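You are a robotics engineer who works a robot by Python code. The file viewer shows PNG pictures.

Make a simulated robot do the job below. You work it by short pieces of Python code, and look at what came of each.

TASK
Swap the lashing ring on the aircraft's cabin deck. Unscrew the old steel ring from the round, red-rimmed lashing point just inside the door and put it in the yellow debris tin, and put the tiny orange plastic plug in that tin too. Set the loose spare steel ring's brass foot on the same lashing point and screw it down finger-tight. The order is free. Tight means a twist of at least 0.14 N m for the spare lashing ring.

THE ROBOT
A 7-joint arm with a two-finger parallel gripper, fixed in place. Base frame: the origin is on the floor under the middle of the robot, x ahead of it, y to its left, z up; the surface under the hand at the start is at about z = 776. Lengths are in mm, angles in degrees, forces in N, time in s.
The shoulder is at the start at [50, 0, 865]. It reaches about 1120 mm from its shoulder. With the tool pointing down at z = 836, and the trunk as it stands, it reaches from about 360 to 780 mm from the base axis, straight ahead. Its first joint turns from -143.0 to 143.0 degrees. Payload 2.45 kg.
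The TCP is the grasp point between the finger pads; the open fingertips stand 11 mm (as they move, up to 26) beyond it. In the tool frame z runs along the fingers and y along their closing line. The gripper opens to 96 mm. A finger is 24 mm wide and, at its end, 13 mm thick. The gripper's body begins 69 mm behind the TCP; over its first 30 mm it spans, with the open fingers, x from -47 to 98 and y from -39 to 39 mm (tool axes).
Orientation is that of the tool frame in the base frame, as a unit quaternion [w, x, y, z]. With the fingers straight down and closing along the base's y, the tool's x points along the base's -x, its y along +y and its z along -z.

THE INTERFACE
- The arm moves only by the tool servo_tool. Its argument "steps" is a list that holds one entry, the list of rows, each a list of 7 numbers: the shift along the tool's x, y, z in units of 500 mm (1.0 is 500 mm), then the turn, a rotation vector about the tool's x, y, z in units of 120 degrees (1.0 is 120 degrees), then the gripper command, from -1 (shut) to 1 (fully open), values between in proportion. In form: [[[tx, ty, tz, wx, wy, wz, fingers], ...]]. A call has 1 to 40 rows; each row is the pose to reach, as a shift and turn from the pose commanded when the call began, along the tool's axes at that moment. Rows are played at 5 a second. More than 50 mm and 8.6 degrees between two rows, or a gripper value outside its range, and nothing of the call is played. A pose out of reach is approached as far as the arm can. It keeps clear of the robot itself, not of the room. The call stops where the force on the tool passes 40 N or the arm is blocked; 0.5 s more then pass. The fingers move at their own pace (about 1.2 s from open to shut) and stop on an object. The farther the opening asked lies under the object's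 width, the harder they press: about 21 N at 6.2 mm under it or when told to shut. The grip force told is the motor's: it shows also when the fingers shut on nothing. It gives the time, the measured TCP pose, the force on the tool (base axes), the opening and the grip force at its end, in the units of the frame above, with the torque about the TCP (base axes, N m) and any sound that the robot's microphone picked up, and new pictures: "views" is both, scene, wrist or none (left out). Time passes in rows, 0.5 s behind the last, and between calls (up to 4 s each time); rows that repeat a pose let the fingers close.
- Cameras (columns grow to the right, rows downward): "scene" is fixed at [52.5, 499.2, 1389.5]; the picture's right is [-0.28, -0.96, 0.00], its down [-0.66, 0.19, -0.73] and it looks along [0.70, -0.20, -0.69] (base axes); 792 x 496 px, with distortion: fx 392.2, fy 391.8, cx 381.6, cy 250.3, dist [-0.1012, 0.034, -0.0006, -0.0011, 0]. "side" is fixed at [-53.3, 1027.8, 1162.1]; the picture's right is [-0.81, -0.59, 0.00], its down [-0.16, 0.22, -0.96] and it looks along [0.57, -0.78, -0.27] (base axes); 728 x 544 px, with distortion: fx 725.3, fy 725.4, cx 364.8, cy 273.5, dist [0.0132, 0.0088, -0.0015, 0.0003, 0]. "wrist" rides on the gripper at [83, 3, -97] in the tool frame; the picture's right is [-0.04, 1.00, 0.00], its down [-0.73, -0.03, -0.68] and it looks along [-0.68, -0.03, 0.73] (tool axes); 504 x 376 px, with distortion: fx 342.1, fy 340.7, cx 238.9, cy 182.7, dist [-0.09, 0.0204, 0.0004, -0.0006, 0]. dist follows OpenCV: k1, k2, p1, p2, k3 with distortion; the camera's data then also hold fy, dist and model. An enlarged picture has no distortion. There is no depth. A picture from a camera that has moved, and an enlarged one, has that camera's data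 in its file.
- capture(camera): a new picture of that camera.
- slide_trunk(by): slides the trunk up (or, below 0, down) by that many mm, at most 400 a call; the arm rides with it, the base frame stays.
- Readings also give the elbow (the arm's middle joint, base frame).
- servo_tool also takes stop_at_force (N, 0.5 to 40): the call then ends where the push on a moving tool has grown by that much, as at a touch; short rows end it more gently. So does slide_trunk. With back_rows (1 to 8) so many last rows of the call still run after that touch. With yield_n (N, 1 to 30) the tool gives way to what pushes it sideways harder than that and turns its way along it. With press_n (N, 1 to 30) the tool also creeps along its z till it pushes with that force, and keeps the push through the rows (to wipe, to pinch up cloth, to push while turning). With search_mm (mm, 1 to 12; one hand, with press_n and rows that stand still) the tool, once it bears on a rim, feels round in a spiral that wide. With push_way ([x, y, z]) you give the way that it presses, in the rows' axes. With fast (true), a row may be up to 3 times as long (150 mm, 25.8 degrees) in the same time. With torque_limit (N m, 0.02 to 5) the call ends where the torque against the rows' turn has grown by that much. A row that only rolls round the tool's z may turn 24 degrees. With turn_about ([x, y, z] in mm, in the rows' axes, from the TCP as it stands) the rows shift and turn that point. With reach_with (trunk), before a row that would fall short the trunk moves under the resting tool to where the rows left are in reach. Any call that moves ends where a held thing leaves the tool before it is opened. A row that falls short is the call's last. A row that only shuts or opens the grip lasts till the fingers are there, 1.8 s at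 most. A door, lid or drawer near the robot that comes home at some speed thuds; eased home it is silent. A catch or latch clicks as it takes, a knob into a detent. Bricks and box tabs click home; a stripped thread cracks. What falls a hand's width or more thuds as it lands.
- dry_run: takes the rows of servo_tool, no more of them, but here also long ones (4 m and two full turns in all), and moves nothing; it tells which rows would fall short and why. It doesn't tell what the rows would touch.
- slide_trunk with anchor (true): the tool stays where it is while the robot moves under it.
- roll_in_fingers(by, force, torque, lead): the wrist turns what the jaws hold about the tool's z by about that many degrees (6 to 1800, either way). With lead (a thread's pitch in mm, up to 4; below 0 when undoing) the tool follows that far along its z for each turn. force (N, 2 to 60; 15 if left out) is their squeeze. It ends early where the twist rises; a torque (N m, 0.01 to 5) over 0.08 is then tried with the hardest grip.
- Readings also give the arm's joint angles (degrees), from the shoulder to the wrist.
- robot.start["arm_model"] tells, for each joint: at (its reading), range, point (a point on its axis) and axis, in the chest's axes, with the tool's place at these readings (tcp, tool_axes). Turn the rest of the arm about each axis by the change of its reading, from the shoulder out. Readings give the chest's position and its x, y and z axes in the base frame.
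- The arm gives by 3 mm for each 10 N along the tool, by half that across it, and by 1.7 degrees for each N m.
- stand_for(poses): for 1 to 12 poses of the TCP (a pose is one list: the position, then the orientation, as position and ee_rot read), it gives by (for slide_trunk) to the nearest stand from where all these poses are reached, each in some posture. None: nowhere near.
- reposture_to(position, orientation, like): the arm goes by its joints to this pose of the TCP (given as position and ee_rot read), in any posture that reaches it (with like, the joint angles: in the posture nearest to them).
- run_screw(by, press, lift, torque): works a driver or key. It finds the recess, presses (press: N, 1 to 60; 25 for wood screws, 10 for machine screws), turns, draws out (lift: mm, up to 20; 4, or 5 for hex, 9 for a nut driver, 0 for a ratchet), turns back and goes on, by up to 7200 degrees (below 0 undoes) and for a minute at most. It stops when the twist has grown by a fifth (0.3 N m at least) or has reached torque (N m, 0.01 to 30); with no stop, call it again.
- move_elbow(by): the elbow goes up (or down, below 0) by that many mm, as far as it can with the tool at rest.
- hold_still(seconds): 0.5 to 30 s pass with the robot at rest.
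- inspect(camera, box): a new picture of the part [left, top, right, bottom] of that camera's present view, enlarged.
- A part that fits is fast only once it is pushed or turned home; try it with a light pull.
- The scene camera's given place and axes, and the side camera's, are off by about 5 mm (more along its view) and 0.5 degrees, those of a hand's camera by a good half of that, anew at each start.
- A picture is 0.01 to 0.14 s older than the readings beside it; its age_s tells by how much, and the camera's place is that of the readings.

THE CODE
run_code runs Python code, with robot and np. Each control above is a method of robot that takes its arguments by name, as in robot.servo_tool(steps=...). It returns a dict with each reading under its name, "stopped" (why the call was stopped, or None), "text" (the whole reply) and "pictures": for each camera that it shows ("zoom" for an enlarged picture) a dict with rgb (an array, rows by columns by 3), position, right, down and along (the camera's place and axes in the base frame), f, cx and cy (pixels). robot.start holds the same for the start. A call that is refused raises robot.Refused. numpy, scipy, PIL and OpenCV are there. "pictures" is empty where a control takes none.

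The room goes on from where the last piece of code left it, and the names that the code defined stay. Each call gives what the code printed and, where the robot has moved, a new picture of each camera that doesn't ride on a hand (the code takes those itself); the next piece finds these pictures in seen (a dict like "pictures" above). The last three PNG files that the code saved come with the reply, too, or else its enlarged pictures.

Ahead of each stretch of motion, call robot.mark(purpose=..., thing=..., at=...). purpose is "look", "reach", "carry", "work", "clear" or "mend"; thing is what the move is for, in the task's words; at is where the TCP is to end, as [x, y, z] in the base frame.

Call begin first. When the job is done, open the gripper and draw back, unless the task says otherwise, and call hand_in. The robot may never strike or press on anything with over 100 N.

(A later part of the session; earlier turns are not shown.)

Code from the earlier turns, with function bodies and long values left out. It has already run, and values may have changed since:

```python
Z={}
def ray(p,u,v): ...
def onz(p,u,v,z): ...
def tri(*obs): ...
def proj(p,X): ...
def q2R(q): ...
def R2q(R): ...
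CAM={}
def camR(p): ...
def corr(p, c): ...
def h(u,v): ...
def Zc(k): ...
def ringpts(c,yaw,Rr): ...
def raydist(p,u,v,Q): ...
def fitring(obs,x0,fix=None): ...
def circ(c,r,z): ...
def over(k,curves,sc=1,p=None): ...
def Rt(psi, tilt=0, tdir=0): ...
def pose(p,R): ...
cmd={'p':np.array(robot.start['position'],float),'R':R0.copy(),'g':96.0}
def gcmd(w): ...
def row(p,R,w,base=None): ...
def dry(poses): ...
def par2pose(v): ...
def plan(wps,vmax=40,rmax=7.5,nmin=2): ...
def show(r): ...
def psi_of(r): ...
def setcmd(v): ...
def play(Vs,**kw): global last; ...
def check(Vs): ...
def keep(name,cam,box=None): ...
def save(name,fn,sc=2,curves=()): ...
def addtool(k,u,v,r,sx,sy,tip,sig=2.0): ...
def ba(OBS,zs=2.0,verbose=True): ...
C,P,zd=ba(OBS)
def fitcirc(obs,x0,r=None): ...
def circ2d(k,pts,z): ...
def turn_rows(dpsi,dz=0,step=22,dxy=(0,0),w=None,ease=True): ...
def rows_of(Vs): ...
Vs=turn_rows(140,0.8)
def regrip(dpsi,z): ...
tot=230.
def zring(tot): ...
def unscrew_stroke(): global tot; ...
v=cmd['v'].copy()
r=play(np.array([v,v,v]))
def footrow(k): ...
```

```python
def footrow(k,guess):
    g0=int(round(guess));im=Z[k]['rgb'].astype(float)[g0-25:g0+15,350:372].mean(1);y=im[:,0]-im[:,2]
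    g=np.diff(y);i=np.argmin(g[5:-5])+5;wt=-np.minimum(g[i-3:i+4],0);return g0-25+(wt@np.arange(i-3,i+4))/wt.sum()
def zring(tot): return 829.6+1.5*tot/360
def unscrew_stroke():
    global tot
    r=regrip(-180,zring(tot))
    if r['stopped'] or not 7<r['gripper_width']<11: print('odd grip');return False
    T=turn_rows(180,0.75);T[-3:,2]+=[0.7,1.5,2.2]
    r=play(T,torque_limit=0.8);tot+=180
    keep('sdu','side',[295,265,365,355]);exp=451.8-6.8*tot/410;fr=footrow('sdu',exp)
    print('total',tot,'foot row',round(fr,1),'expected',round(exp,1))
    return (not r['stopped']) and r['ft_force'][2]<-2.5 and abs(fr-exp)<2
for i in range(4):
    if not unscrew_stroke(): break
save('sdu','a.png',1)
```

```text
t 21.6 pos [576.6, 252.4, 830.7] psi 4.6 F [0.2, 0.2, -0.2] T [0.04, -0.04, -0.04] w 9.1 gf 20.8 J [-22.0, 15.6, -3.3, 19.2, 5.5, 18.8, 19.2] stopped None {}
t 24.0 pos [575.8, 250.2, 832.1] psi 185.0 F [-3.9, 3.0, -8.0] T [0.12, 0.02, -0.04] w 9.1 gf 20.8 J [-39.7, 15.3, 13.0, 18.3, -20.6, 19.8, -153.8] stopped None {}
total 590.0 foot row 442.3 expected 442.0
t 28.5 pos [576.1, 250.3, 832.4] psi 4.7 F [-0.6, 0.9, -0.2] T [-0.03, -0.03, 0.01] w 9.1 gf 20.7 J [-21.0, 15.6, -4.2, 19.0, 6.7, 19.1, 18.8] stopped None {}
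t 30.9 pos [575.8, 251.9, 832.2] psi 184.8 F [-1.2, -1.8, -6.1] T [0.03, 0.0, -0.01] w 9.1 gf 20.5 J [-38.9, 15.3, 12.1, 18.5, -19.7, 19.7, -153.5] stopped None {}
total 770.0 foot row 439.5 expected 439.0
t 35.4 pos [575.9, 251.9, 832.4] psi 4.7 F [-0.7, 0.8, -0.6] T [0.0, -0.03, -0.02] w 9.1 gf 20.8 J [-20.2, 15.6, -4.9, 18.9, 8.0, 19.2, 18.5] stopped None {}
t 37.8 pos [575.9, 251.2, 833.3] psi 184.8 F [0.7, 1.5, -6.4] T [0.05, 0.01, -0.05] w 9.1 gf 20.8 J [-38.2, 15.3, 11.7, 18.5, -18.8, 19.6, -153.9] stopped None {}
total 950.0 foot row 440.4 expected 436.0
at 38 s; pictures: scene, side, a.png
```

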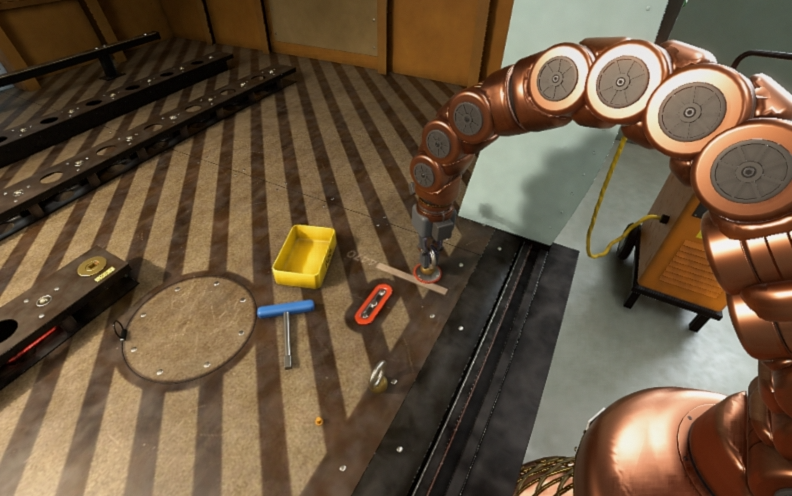

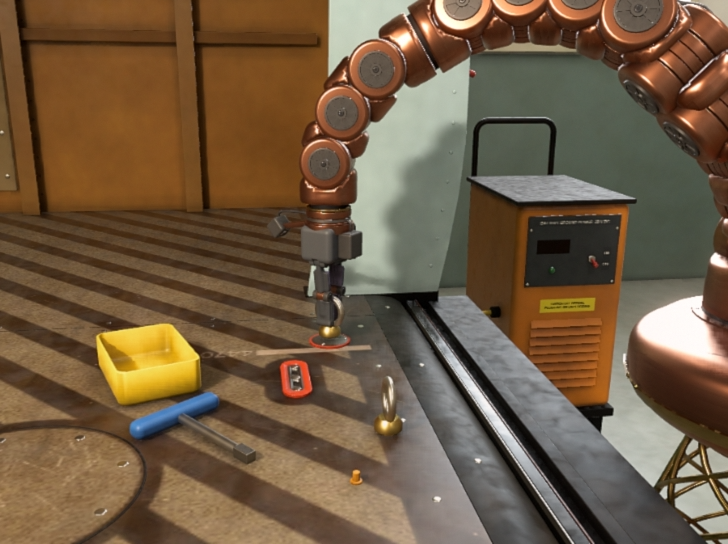

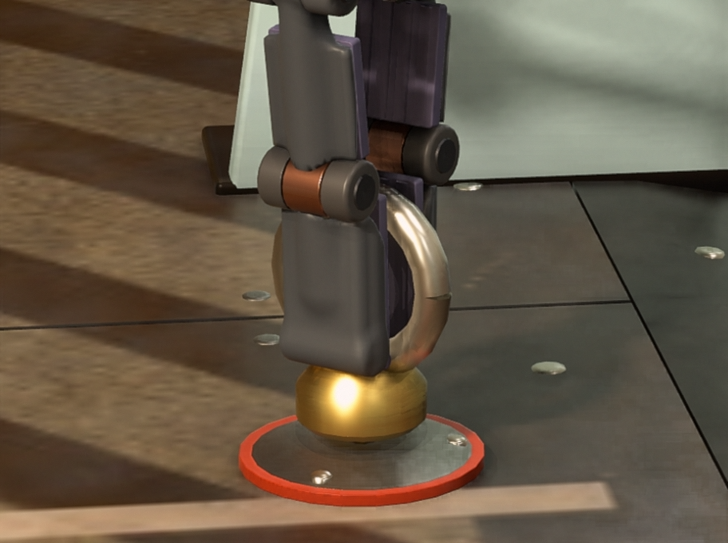

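```python
def unscrew_stroke():
    global tot
    r=regrip(-180,zring(tot))
    if r['stopped'] or not 7<r['gripper_width']<11: print('odd grip');return False
    T=turn_rows(180,0.75);T[-3:,2]+=[0.7,1.5,2.2]
    r=play(T,torque_limit=0.8);tot+=180;print('total',tot)
    return (not r['stopped']) and r['ft_force'][2]<-3.5
for i in range(4):
    if not unscrew_stroke(): break
keep('sdu','side',[295,265,365,355]);save('sdu','a.png',1);keep('wu','wrist');save('wu','b.png',2)
```

```text
t 42.6 pos [576.2, 251.3, 833.3] psi 4.9 F [0.3, 2.4, -0.9] T [0.05, -0.02, -0.01] w 9.1 gf 21.1 J [-19.4, 15.5, -5.6, 18.9, 9.1, 19.2, 17.8] stopped None {}
t 45.0 pos [576.1, 250.4, 834.6] psi 184.8 F [-0.9, 0.0, -6.2] T [0.03, 0.02, 0.0] w 9.1 gf 20.7 J [-37.8, 15.3, 11.2, 18.5, -18.0, 19.7, -154.1] stopped None {}
total 1130.0
t 49.7 pos [576.8, 251.8, 834.4] psi 4.8 F [0.5, 1.0, 0.1] T [0.06, 0.01, -0.01] w 9.1 gf 20.8 J [-19.0, 15.5, -6.0, 18.9, 9.7, 19.2, 17.9] stopped None {}
t 52.1 pos [575.8, 250.4, 835.8] psi 184.7 F [-1.3, -0.6, -6.1] T [0.05, -0.02, -0.02] w 9.1 gf 21.0 J [-37.4, 15.3, 10.9, 18.6, -17.4, 19.7, -154.2] stopped None {}
total 1310.0
t 57.1 pos [577.0, 252.1, 834.5] psi 4.7 F [-0.2, -0.3, -2.3] T [-0.05, -0.05, -0.05] w 9.1 gf 20.8 J [-18.5, 15.4, -6.5, 19.0, 10.6, 19.2, 17.7] stopped None {}
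t 59.5 pos [577.4, 251.1, 835.2] psi 185.0 F [0.5, 2.5, -5.7] T [0.05, -0.04, -0.02] w 9.1 gf 20.6 J [-37.0, 15.3, 10.6, 18.6, -17.0, 19.7, -154.5] stopped None {}
total 1490.0
t 64.0 pos [576.8, 250.3, 836.2] psi 4.7 F [-0.1, -0.6, 0.2] T [-0.01, 0.02, -0.03] w 9.1 gf 20.9 J [-18.4, 15.4, -6.7, 18.8, 10.7, 19.4, 17.8] stopped None {}
t 66.3 pos [577.5, 250.9, 836.8] psi 184.8 F [3.9, 0.7, -6.5] T [-0.01, -0.02, -0.07] w 9.1 gf 20.8 J [-36.8, 15.2, 10.3, 18.6, -16.9, 19.6, -154.1] stopped None {}
total 1670.0
at 66 s; pictures: scene, side, a.png, b.png
```

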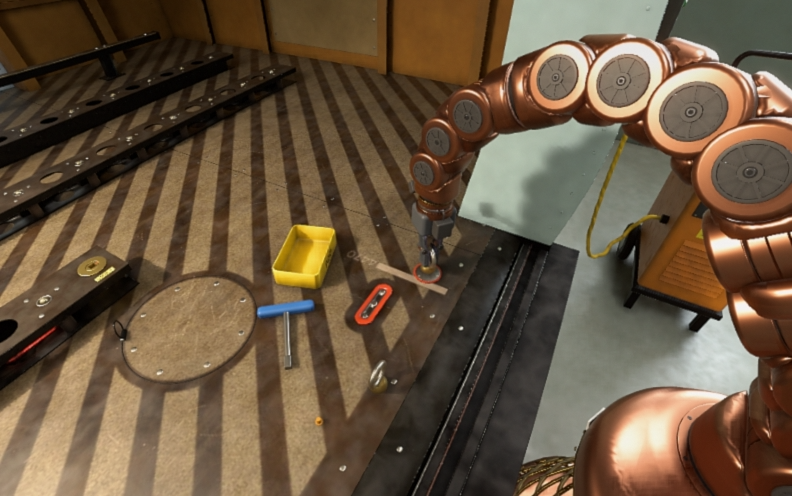

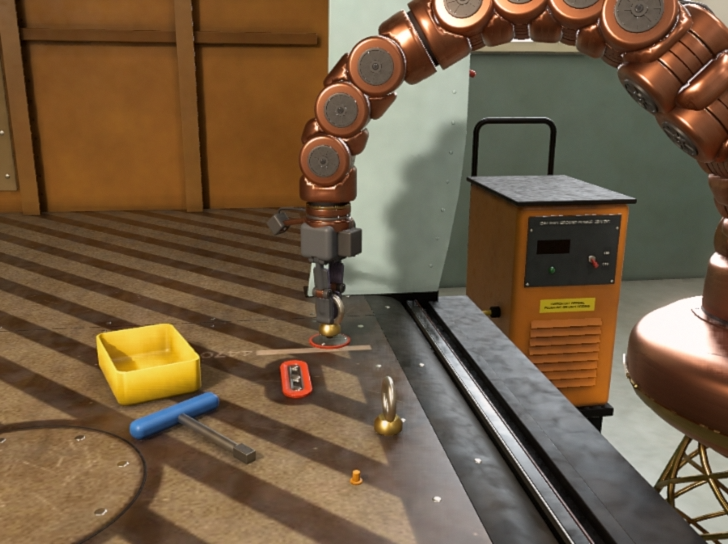

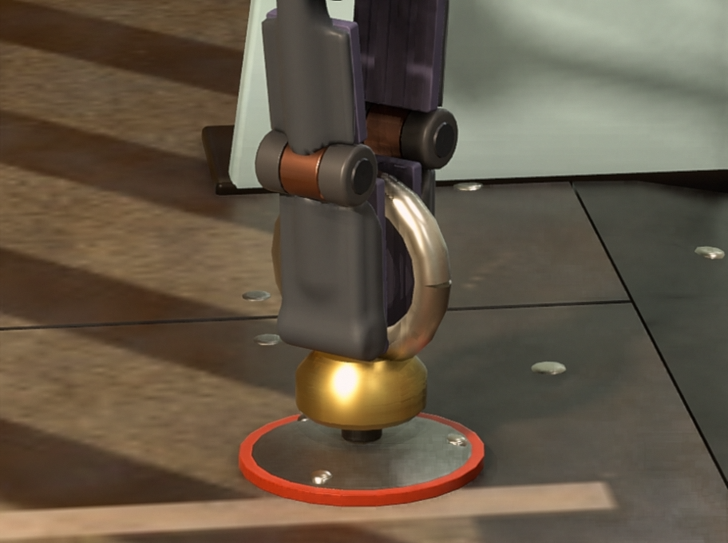

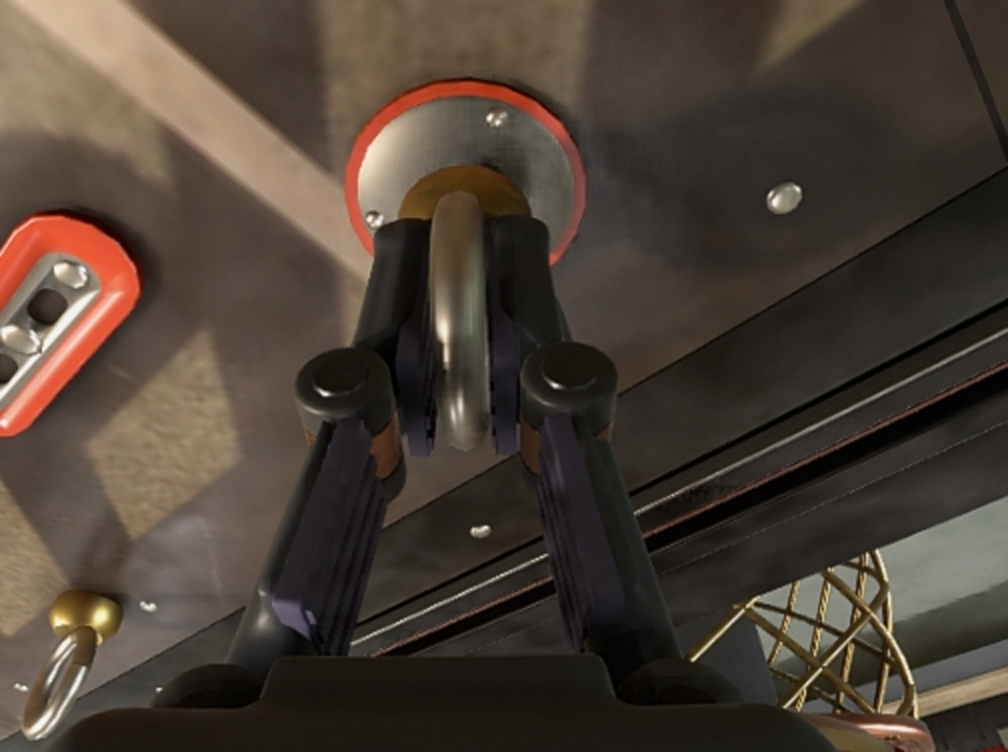

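```python
for i in range(4):
    if not unscrew_stroke(): break
keep('sdu','side',[295,265,365,355]);save('sdu','a.png',1);keep('wu','wrist');save('wu','b.png',2)
```

```text
t 70.8 pos [575.5, 252.0, 837.9] psi 5.0 F [-0.5, 2.3, 0.1] T [0.03, 0.0, -0.03] w 9.1 gf 21.2 J [-18.1, 15.4, -6.9, 18.9, 11.1, 19.4, 17.3] stopped None {}
t 73.2 pos [576.0, 250.7, 838.6] psi 184.9 F [4.0, 1.0, -7.3] T [0.02, -0.06, -0.05] w 9.1 gf 21.3 J [-36.8, 15.2, 10.4, 18.6, -16.8, 19.7, -154.5] stopped None {}
total 1850.0
t 78.2 pos [575.9, 250.8, 838.2] psi 5.0 F [-1.3, -0.5, 3.4] T [0.02, -0.01, -0.01] w 9.1 gf 21.4 J [-18.1, 15.4, -6.9, 18.8, 11.0, 19.5, 17.4] stopped None {}
t 80.6 pos [576.1, 250.7, 839.0] psi 184.8 F [1.2, 2.1, -4.9] T [0.01, -0.09, -0.04] w 9.1 gf 21.1 J [-36.8, 15.2, 10.4, 18.6, -16.7, 19.8, -154.5] stopped None {}
total 2030.0
t 85.1 pos [574.5, 251.4, 839.1] psi 4.8 F [-0.3, 1.8, -0.8] T [0.01, -0.01, 0.0] w 9.1 gf 21.5 J [-18.2, 15.3, -6.7, 19.0, 11.3, 19.2, 17.0] stopped None {}
t 87.7 pos [575.3, 251.9, 841.0] psi 184.7 F [0.5, -0.7, -0.6] T [0.0, 0.0, 0.0] w 9.1 gf 20.5 J [-36.7, 15.2, 10.2, 18.5, -16.5, 19.8, -154.3] stopped None {}
total 2210.0
at 88 s; pictures: scene, side, a.png, b.png
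```

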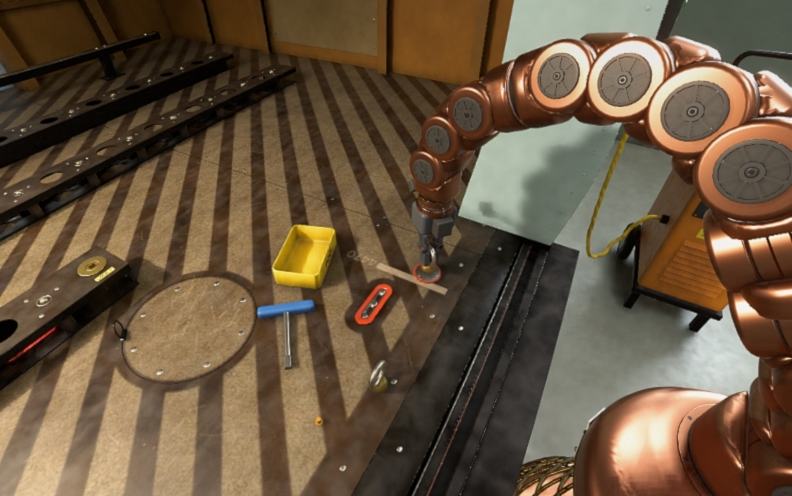

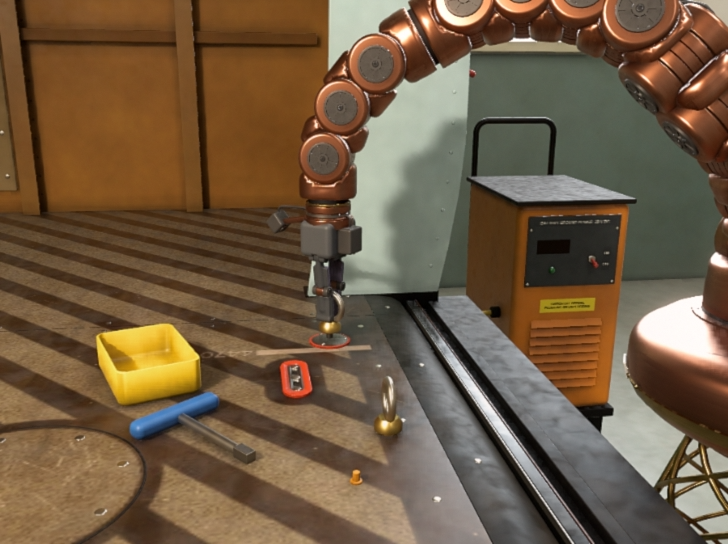

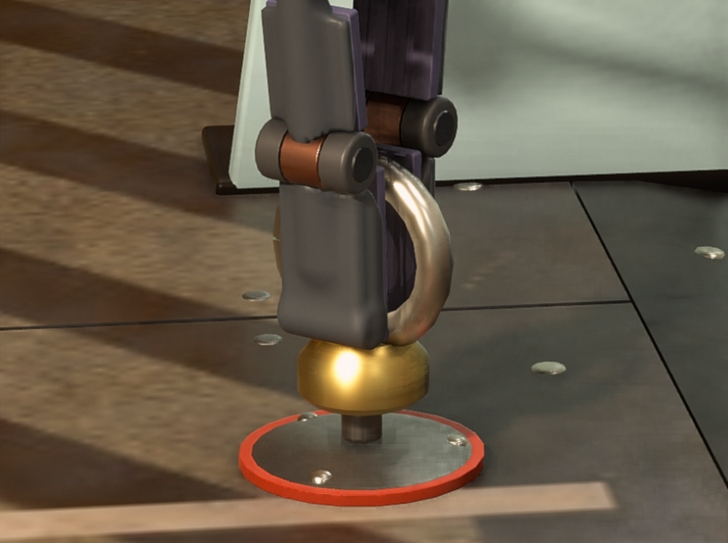

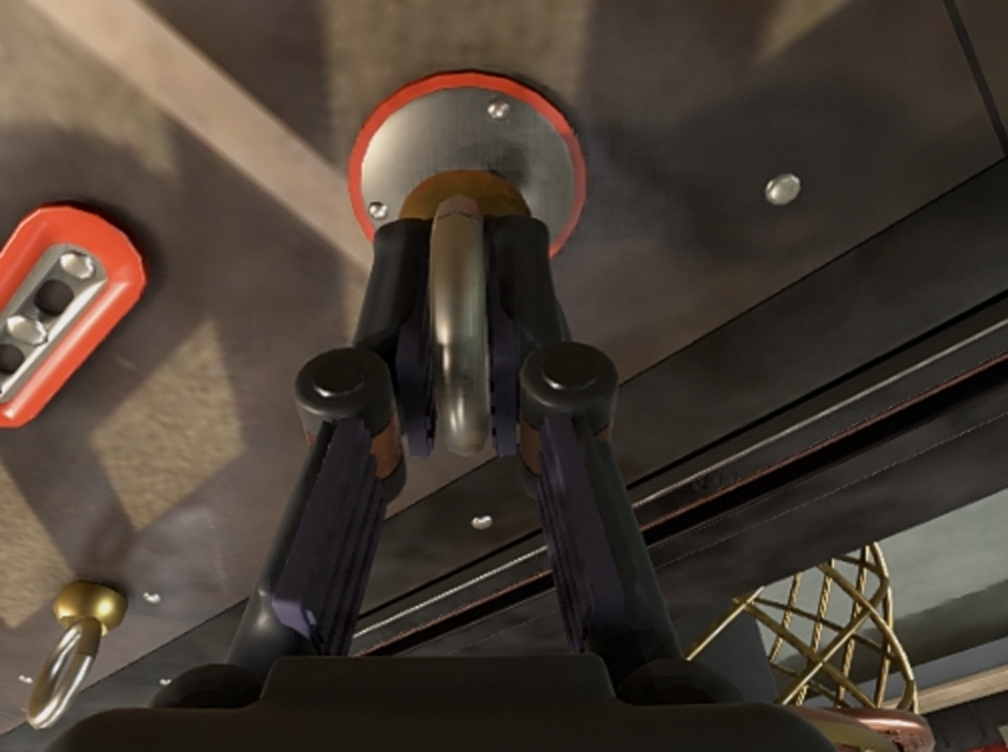

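```python
Z['sd_ref']=Z['sdu'];CAM['sd_ref']='side';Z['w_ref']=Z['wu'];CAM['w_ref']='wrist';vref=cmd['v'].copy();print(vref)
keep('sc_ref','scene',[395,235,465,300]);keep('w_refz','wrist',[160,25,310,150])
T4=[tri((Zc('sc_tin'),a,b),(Zc('sd_tin'),c,d))[0] for a,b,c,d in [(342,87,72,129),(556,104,432,72),(463,356,589,250),(220,328,180,322)]]
T4=np.array(T4);TC=T4.mean(0);print(T4,TC)
robot.mark(purpose='carry',thing='old steel ring',at=[693,482,826])
v=cmd['v'].copy();v2=v.copy();v[2]+=5;v2[2]+=12
r=play(np.array([v,v2]),stop_at_force=6)
Vs=plan([[582,275,885,182,1,35,0],[650,420,900,165,11,35,0],[690,478,875,156,16,35,0],[693,482,836,155,16,35,0]]);print(Vs.round(0));check(Vs)
keep('sdu','side',[295,265,365,355]);save('sdu','a.png',1)
```

```text
[576.6        251.35       841.00833333 184.8          0.
  36.           0.        ]
[[762.3 505.9 822.8]
 [724.8 422.3 823.3]
 [595.  481.7 823.7]
 [634.7 565.5 823.5]] [679.2   493.85  823.325]
t 88.6 pos [575.9, 252.3, 854.1] psi 184.6 F [-0.2, 0.7, -0.3] T [-0.01, 0.03, 0.0] w 9.7 gf 0.1 J [-36.7, 14.8, 10.1, 18.4, -16.4, 20.4, -154.3] stopped None {}
[[577. 256. 862. 184.   0.  36.   0.]
 [582. 274. 885. 182.   1.  35.   0.]
 [595. 311. 892. 178.   3.  35.   0.]
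 [611. 347. 897. 174.   6.  35.   0.]
 [629. 382. 899. 170.   8.  35.   0.]
 [648. 417. 900. 165.  11.  35.   0.]
 [670. 450. 894. 161.  14.  35.   0.]
 [690. 478. 875. 156.  16.  35.   0.]
 [693. 482. 846. 155.  16.  35.   0.]
 [693. 482. 836. 155.  16.  35.   0.]]
10 every row is in reach
at 89 s; pictures: scene, side, a.png
```

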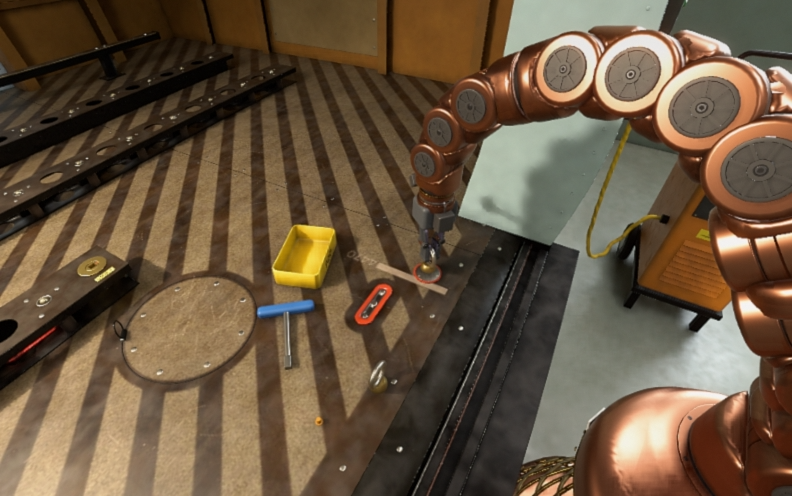

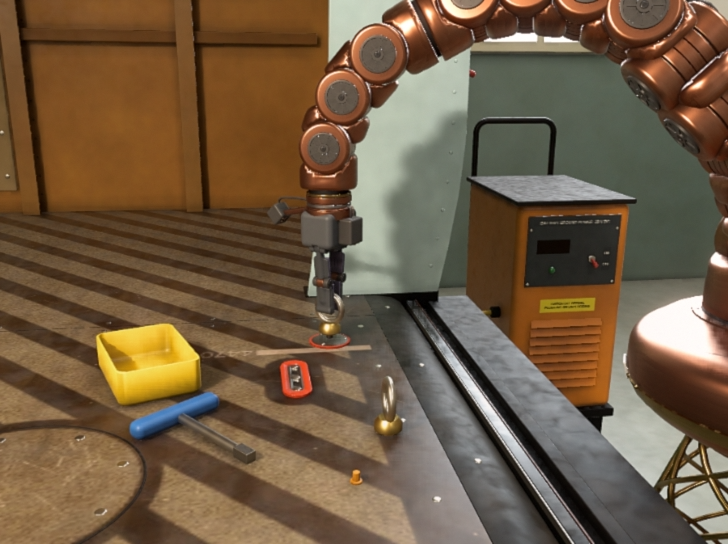

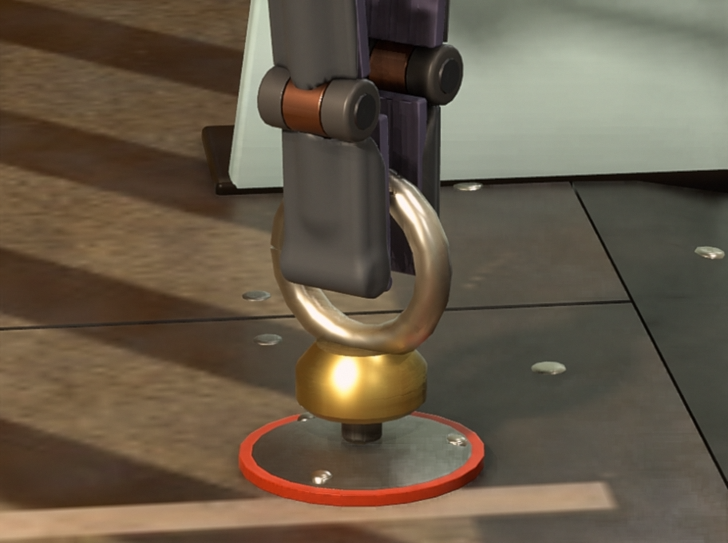

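```python
print(last['text']);print({k:v for k,v in last.items() if k not in('text','pictures')})
print(cmd['v'],v,v2);print(rows_of(np.array([v,v2])))
keep('wu','wrist');save('wu','b.png',2);keep('scu','scene',[395,225,465,300]);save('scu','c.png',1)
```

```text
t: 88.6
position: [575.9, 252.3, 854.1]
ee_rot: [0.001, 0.999, 0.04, -0.001]
ft_force: [-0.2, 0.7, -0.3]
ft_torque: [-0.01, 0.03, 0.0]
gripper_width: 9.7
gripper_force: 0.1
joint angles: [-36.7, 14.8, 10.1, 18.4, -16.4, 20.4, -154.3]
elbow: [415.8, 154.4, 1247.1]
joints allow a turn about the tool's z of: [330.0, -20.0]
trunk travel left (down, up): [-525.0, 115.0]
chest position: [0.2, -0.3, 951.0]
chest axes: [[1.0, 0.0, 0.0], [0.0, 1.0, -0.0002], [0.0, 0.0002, 1.0]]
{'stopped': None, 't': 88.6, 'position': [575.9, 252.3, 854.1], 'ee_rot': [0.001, 0.999, 0.04, -0.001], 'ft_force': [-0.2, 0.7, -0.3], 'ft_torque': [-0.01, 0.03, 0.0], 'gripper_width': 9.7, 'gripper_force': 0.1, 'joint angles': [-36.7, 14.8, 10.1, 18.4, -16.4, 20.4, -154.3], 'elbow': [415.8, 154.4, 1247.1], "joints allow a turn about the tool's z of": [330.0, -20.0], 'trunk travel left (down, up)': [-525.0, 115.0], 'chest position': [0.2, -0.3, 951.0], 'chest axes': [[1.0, 0.0, 0.0], [0.0, 1.0, -0.0002], [0.0, 0.0002, 1.0]]}
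[576.6        251.35       853.00833333 184.8          0.
  36.           0.        ] [576.6        251.35       846.00833333 184.8          0.
  36.           0.        ] [576.6        251.35       853.00833333 184.8          0.
  36.           0.        ]
[[0.0, 0.0, 0.014, 0.0, 0.0, -0.0, -1.0], [0.0, 0.0, 0.0, 0.0, 0.0, -0.0, -1.0]]
at 89 s; pictures: b.png, c.png
```

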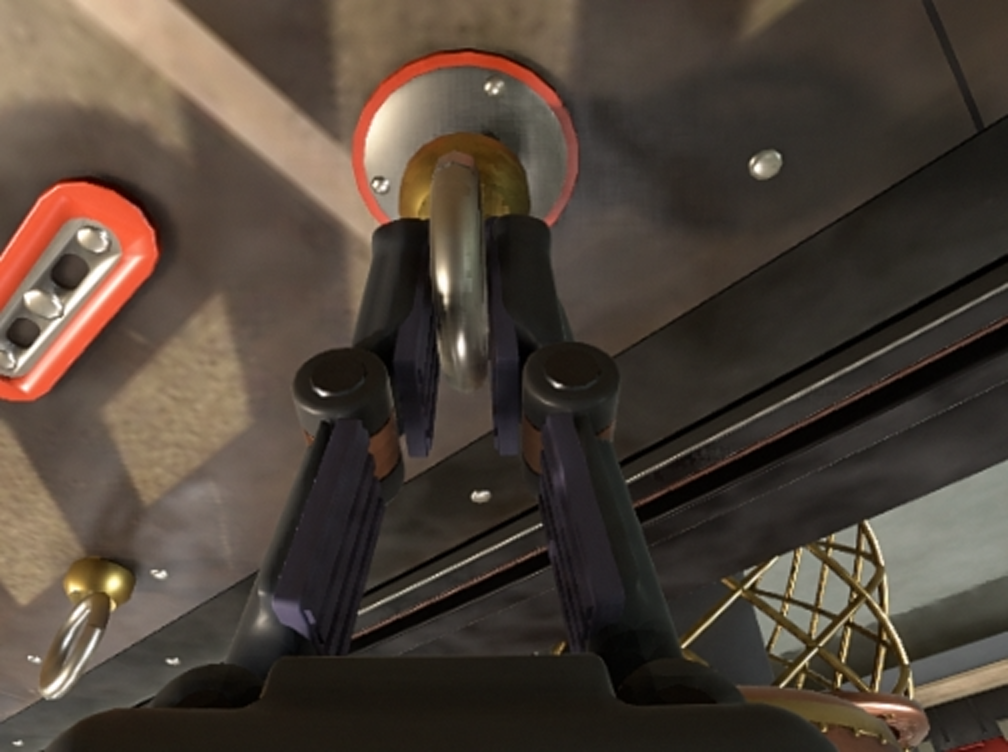

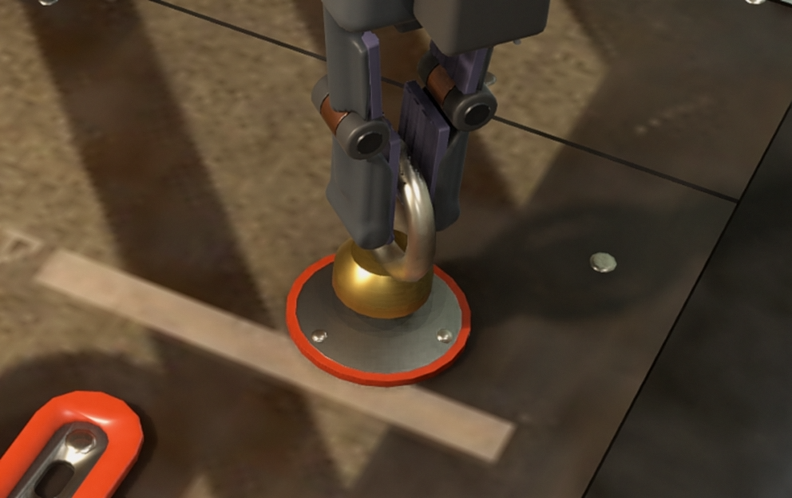

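```python
robot.mark(purpose='mend',thing='old steel ring',at=[576.6,251.35,840])
a=cmd['v'].copy();a[6]=18
b=a.copy();b[2]=846
c=a.copy();c[2]=840
d=c.copy();d[6]=0
r=play(np.array([a,b,c,d]))
keep('sdu','side',[295,265,365,355]);save('sdu','a.png',1)
```

```text
t 91.3 pos [576.3, 251.5, 840.0] psi 184.6 F [0.5, -0.6, -0.3] T [0.01, 0.0, -0.02] w 9.3 gf 20.8 J [-36.6, 15.2, 10.1, 18.6, -16.4, 19.8, -154.2] stopped None {}
at 91 s; pictures: scene, side, a.png
```

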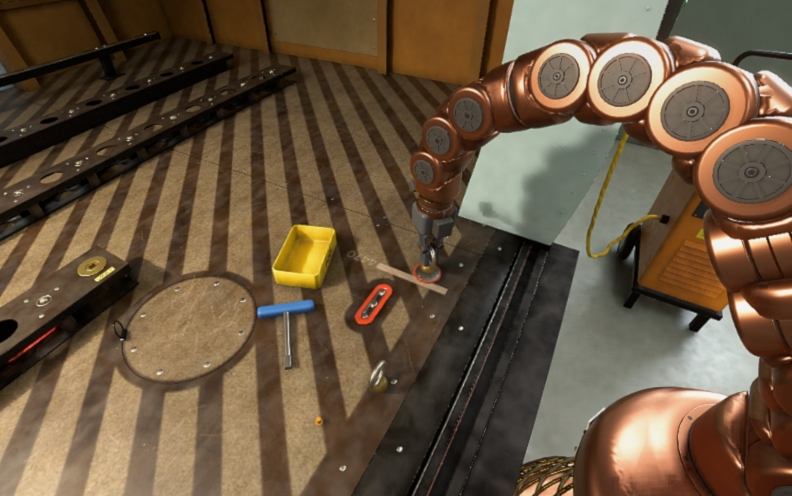

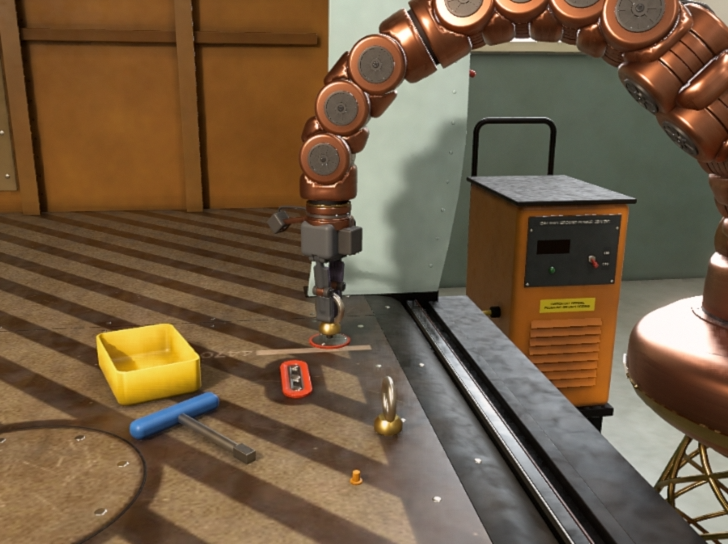

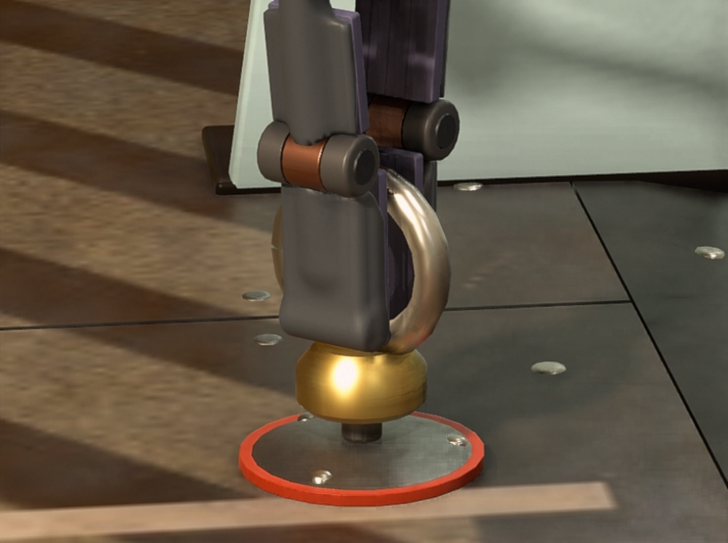

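```python
Z['sd_rest']=Z['sdu'];CAM['sd_rest']='side'
robot.mark(purpose='carry',thing='old steel ring',at=[693,482,826])
a=cmd['v'].copy();Vs=np.tile(a,(3,1));Vs[:,2]+=[3,9,16]
r=play(Vs)
keep('sdu','side',[295,265,365,355]);save('sdu','a.png',1)
```

```text
t 92.3 pos [575.2, 251.0, 856.5] psi 184.6 F [0.5, 1.1, -1.2] T [-0.02, 0.01, -0.01] w 8.7 gf 20.3 J [-36.7, 14.8, 10.0, 18.3, -16.3, 20.5, -154.4] stopped None {}
at 92 s; pictures: scene, side, a.png
```

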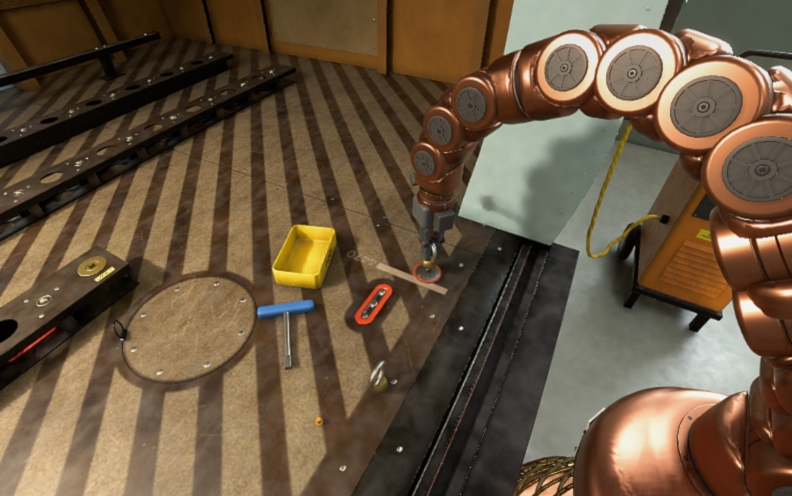

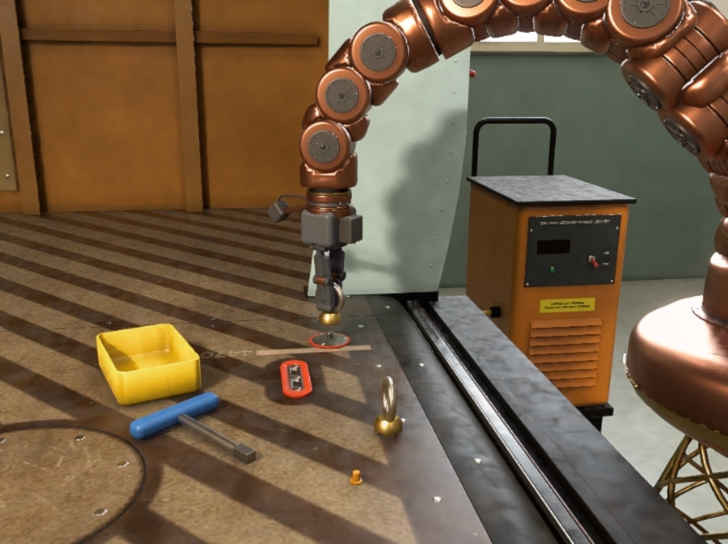

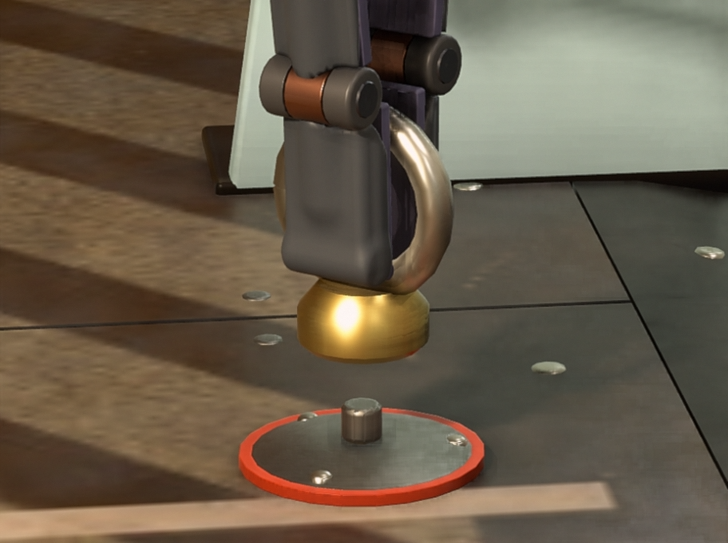

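```python
Vs=plan([[584,280,888,182,1,35,0],[648,415,906,166,11,35,0],[688,477,882,156,16,35,0],[691,481,840,155,16,35,0]],vmax=36);check(Vs)
r=play(Vs)
keep('scu','scene',[255,190,355,300]);save('scu','a.png',1);keep('wu','wrist');save('wu','b.png',2);keep('sdu','side',[85,280,225,415]);save('sdu','c.png',1)
```

```text
11 every row is in reach
t 95.1 pos [689.7, 480.6, 838.5] psi 154.8 F [0.6, -0.4, 0.1] T [0.0, -0.03, -0.02] w 8.7 gf 21.0 J [-46.0, 27.1, 6.1, 0.9, -1.5, 26.3, -121.0] stopped None {}
at 95 s; pictures: scene, side, a.png, b.png, c.png
```

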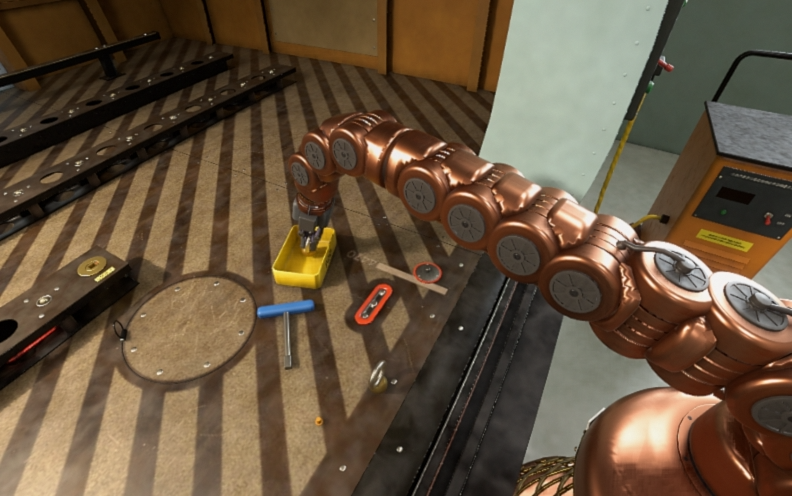

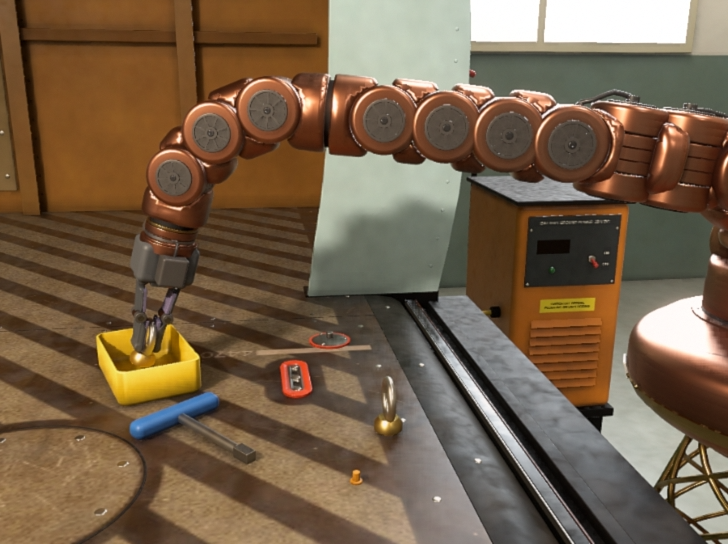

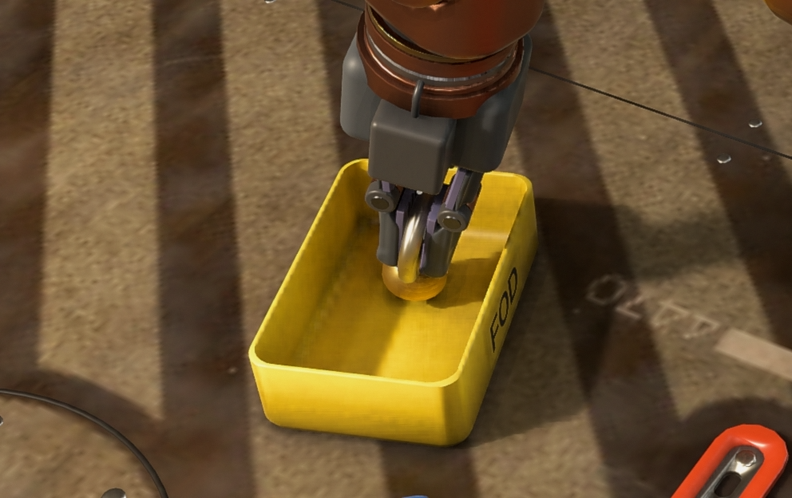

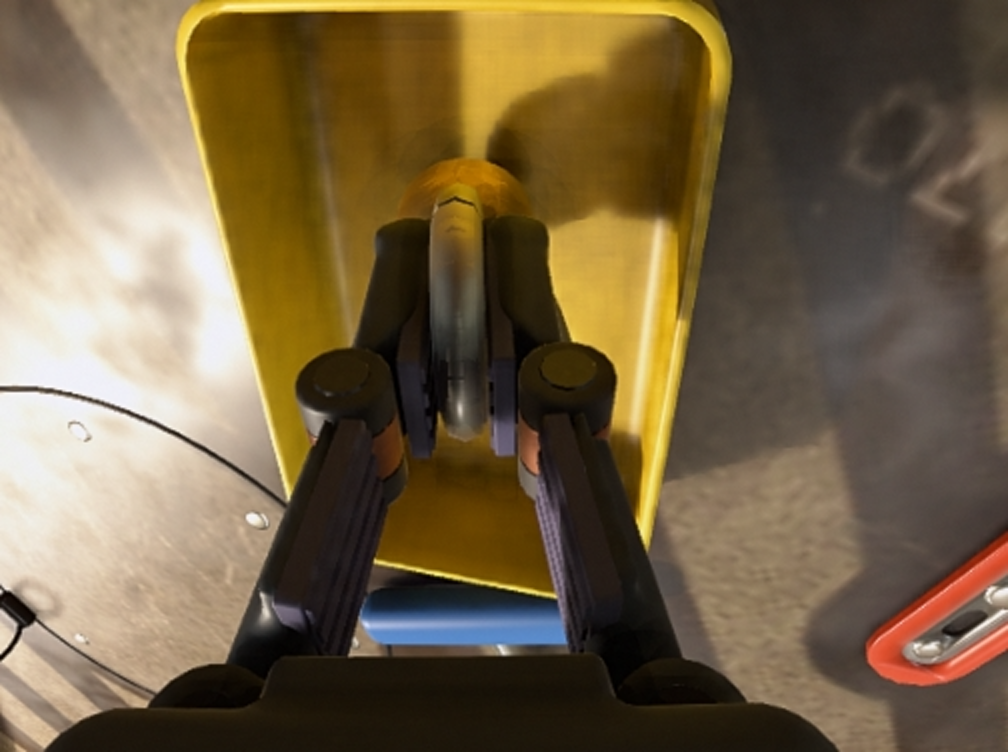

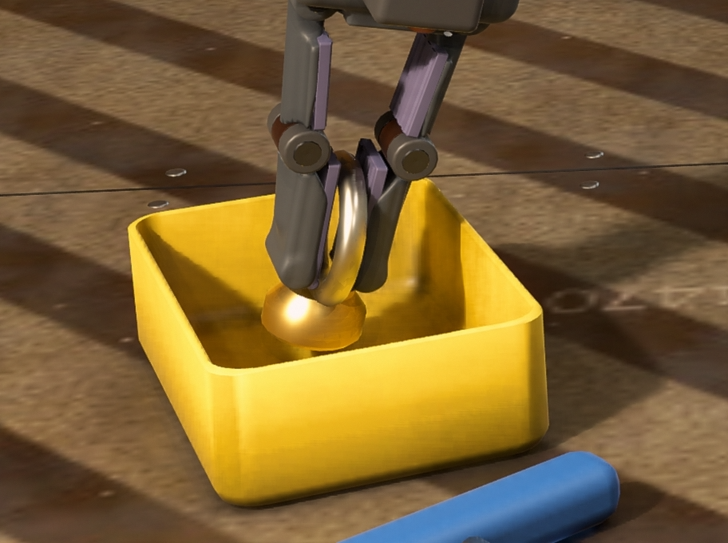

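```python
def tcp_est(r):
    # blend the pose reading with the wrist camera's place
    p=robot.capture(camera='wrist')['pictures']['wrist'];R=q2R(r['ee_rot'])
    return np.array(r['position']),np.array(p['position'])-R@np.array([83.2,3.3,-97])
a=cmd['v'].copy();Vs=np.tile(a,(6,1));Vs[:,2]-=np.array([4,7,9.5,12,14,16])
r=play(Vs,stop_at_force=3);print(tcp_est(r))
keep('sdu','side',[85,280,225,415]);save('sdu','c.png',1)
```

```text
t 96.4 pos [690.5, 480.9, 832.7] psi 154.8 F [0.4, 0.0, 0.9] T [-0.02, 0.02, 0.01] w 8.7 gf 21.1 J [-45.9, 27.1, 6.0, 1.2, -1.5, 25.9, -120.9] stopped stopped in row 4: the force on the tool changed by as much as was asked; the commanded pose now lies on the row's line, as far along as the tool got {}
!! STOPPED t: 96.4
position: [690.5, 480.9, 832.7]
ee_rot: [-0.103, 0.967, -0.216, 0.094]
ft_force: [0.4, 0.0, 0.9]
ft_torque: [-0.02, 0.02, 0.01]
gripper_width: 8.7
gripper_force: 21.1
joint angles: [-45.9, 27.1, 6.0, 1.2, -1.5, 25.9, -120.9]
elbow: [441.4, 312.1, 1103.8]
joints allow a turn about the tool's z of: [290.0, -60.0]
trunk travel left (down, up): [-525.0, 115.0]
chest position: [0.2, -0.3, 950.9]
chest axes: [[1.0, 0.0, 0.0], [0.0, 1.0, -0.0002], [0.0, 0.0002, 1.0]]
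stopped in row 4: the force on the tool changed by as much as was asked; the commanded pose now lies on the row's line, as far along as the tool got
(array([690.5, 480.9, 832.7]), array([689.36021914, 482.21199333, 833.14849629]))
at 96 s; pictures: scene, side, c.png
```

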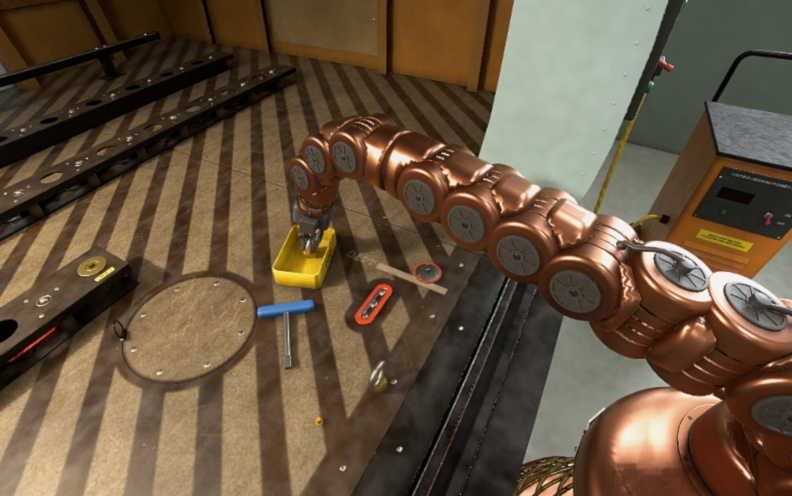

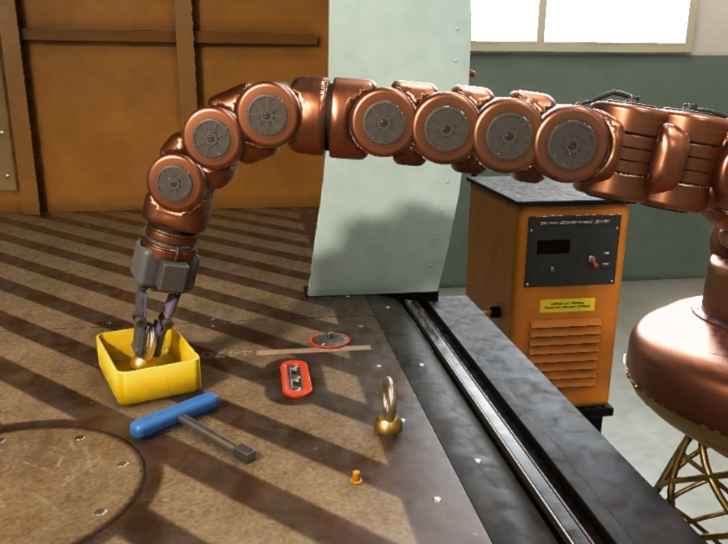

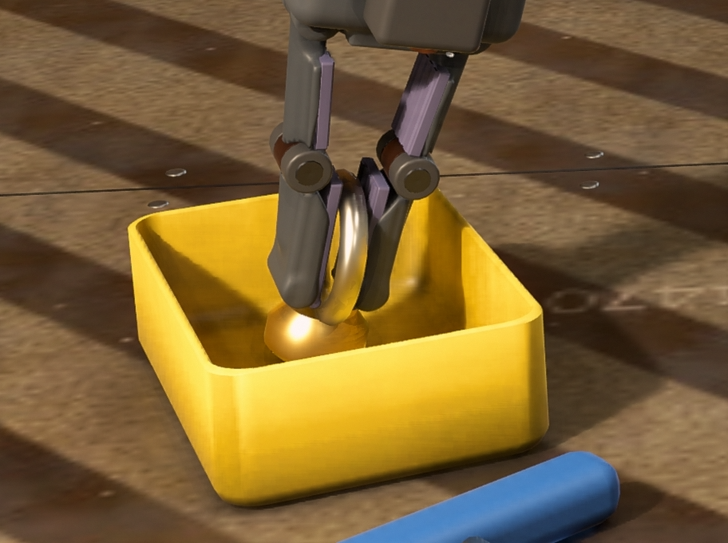

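```python
print(last['t'],cmd['v'])
a=cmd['v'].copy();a[2]=833.0;setcmd(a)
robot.mark(purpose='clear',thing='old steel ring',at=[688,481,885])
a[6]=33;r=play(np.array([a]))
Vs=plan([[690,481,865,155,16,35,33],[660,488,898,155,14,35,33],[480,518,900,155,5,35,32],[335,529,872,155,0,35,30],[320.5,529,845,155,0,35,28]],vmax=40);print(Vs.round(0));check(Vs)
robot.mark(purpose='reach',thing='orange plastic plug',at=[320.5,529,806])
r=play(Vs);print(tcp_est(r));rp=r
keep('wp','wrist');save('wp','a.png',2,[P['plugtop'][None]]);keep('sdu','side',[300,380,430,500]);save('sdu','b.png',1);keep('scu','scene',[255,200,355,300]);save('scu','c.png',1)
```

```text
96.4 [691. 481. 824. 155.  16.  35.   0.]
t 97.1 pos [690.5, 481.2, 832.4] psi 154.8 F [-0.5, 0.2, 0.1] T [0.03, 0.02, -0.03] w 33.4 gf 0.0 J [-45.9, 27.1, 6.0, 1.2, -1.5, 25.9, -120.9] stopped None {}
[[691. 481. 842. 155.  16.  35.  33.]
 [689. 481. 870. 155.  16.  35.  33.]
 [666. 487. 897. 155.  14.  35.  33.]
 [630. 494. 899. 155.  12.  35.  33.]
 [593. 501. 899. 155.  10.  35.  33.]
 [557. 507. 900. 155.   8.  35.  33.]
 [521. 513. 900. 155.   7.  35.  32.]
 [484. 518. 900. 155.   5.  35.  32.]
 [447. 521. 899. 155.   4.  35.  32.]
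 [411. 525. 894. 155.   2.  35.  31.]
 [375. 527. 887. 155.   1.  35.  31.]
 [340. 529. 875. 155.   0.  35.  30.]
 [324. 529. 854. 155.   0.  35.  29.]
 [320. 529. 845. 155.   0.  35.  28.]]
14 every row is in reach
t 100.3 pos [320.8, 527.5, 845.5] psi 154.9 F [0.4, -0.3, -0.3] T [0.0, -0.02, -0.02] w 28.2 gf 0.1 J [-58.3, 15.7, -3.9, 18.1, 6.4, 20.1, -93.9] stopped None {}
(array([320.8, 527.5, 845.5]), array([319.74256102, 528.40517089, 845.40873486]))
at 100 s; pictures: scene, side, a.png, b.png, c.png
```

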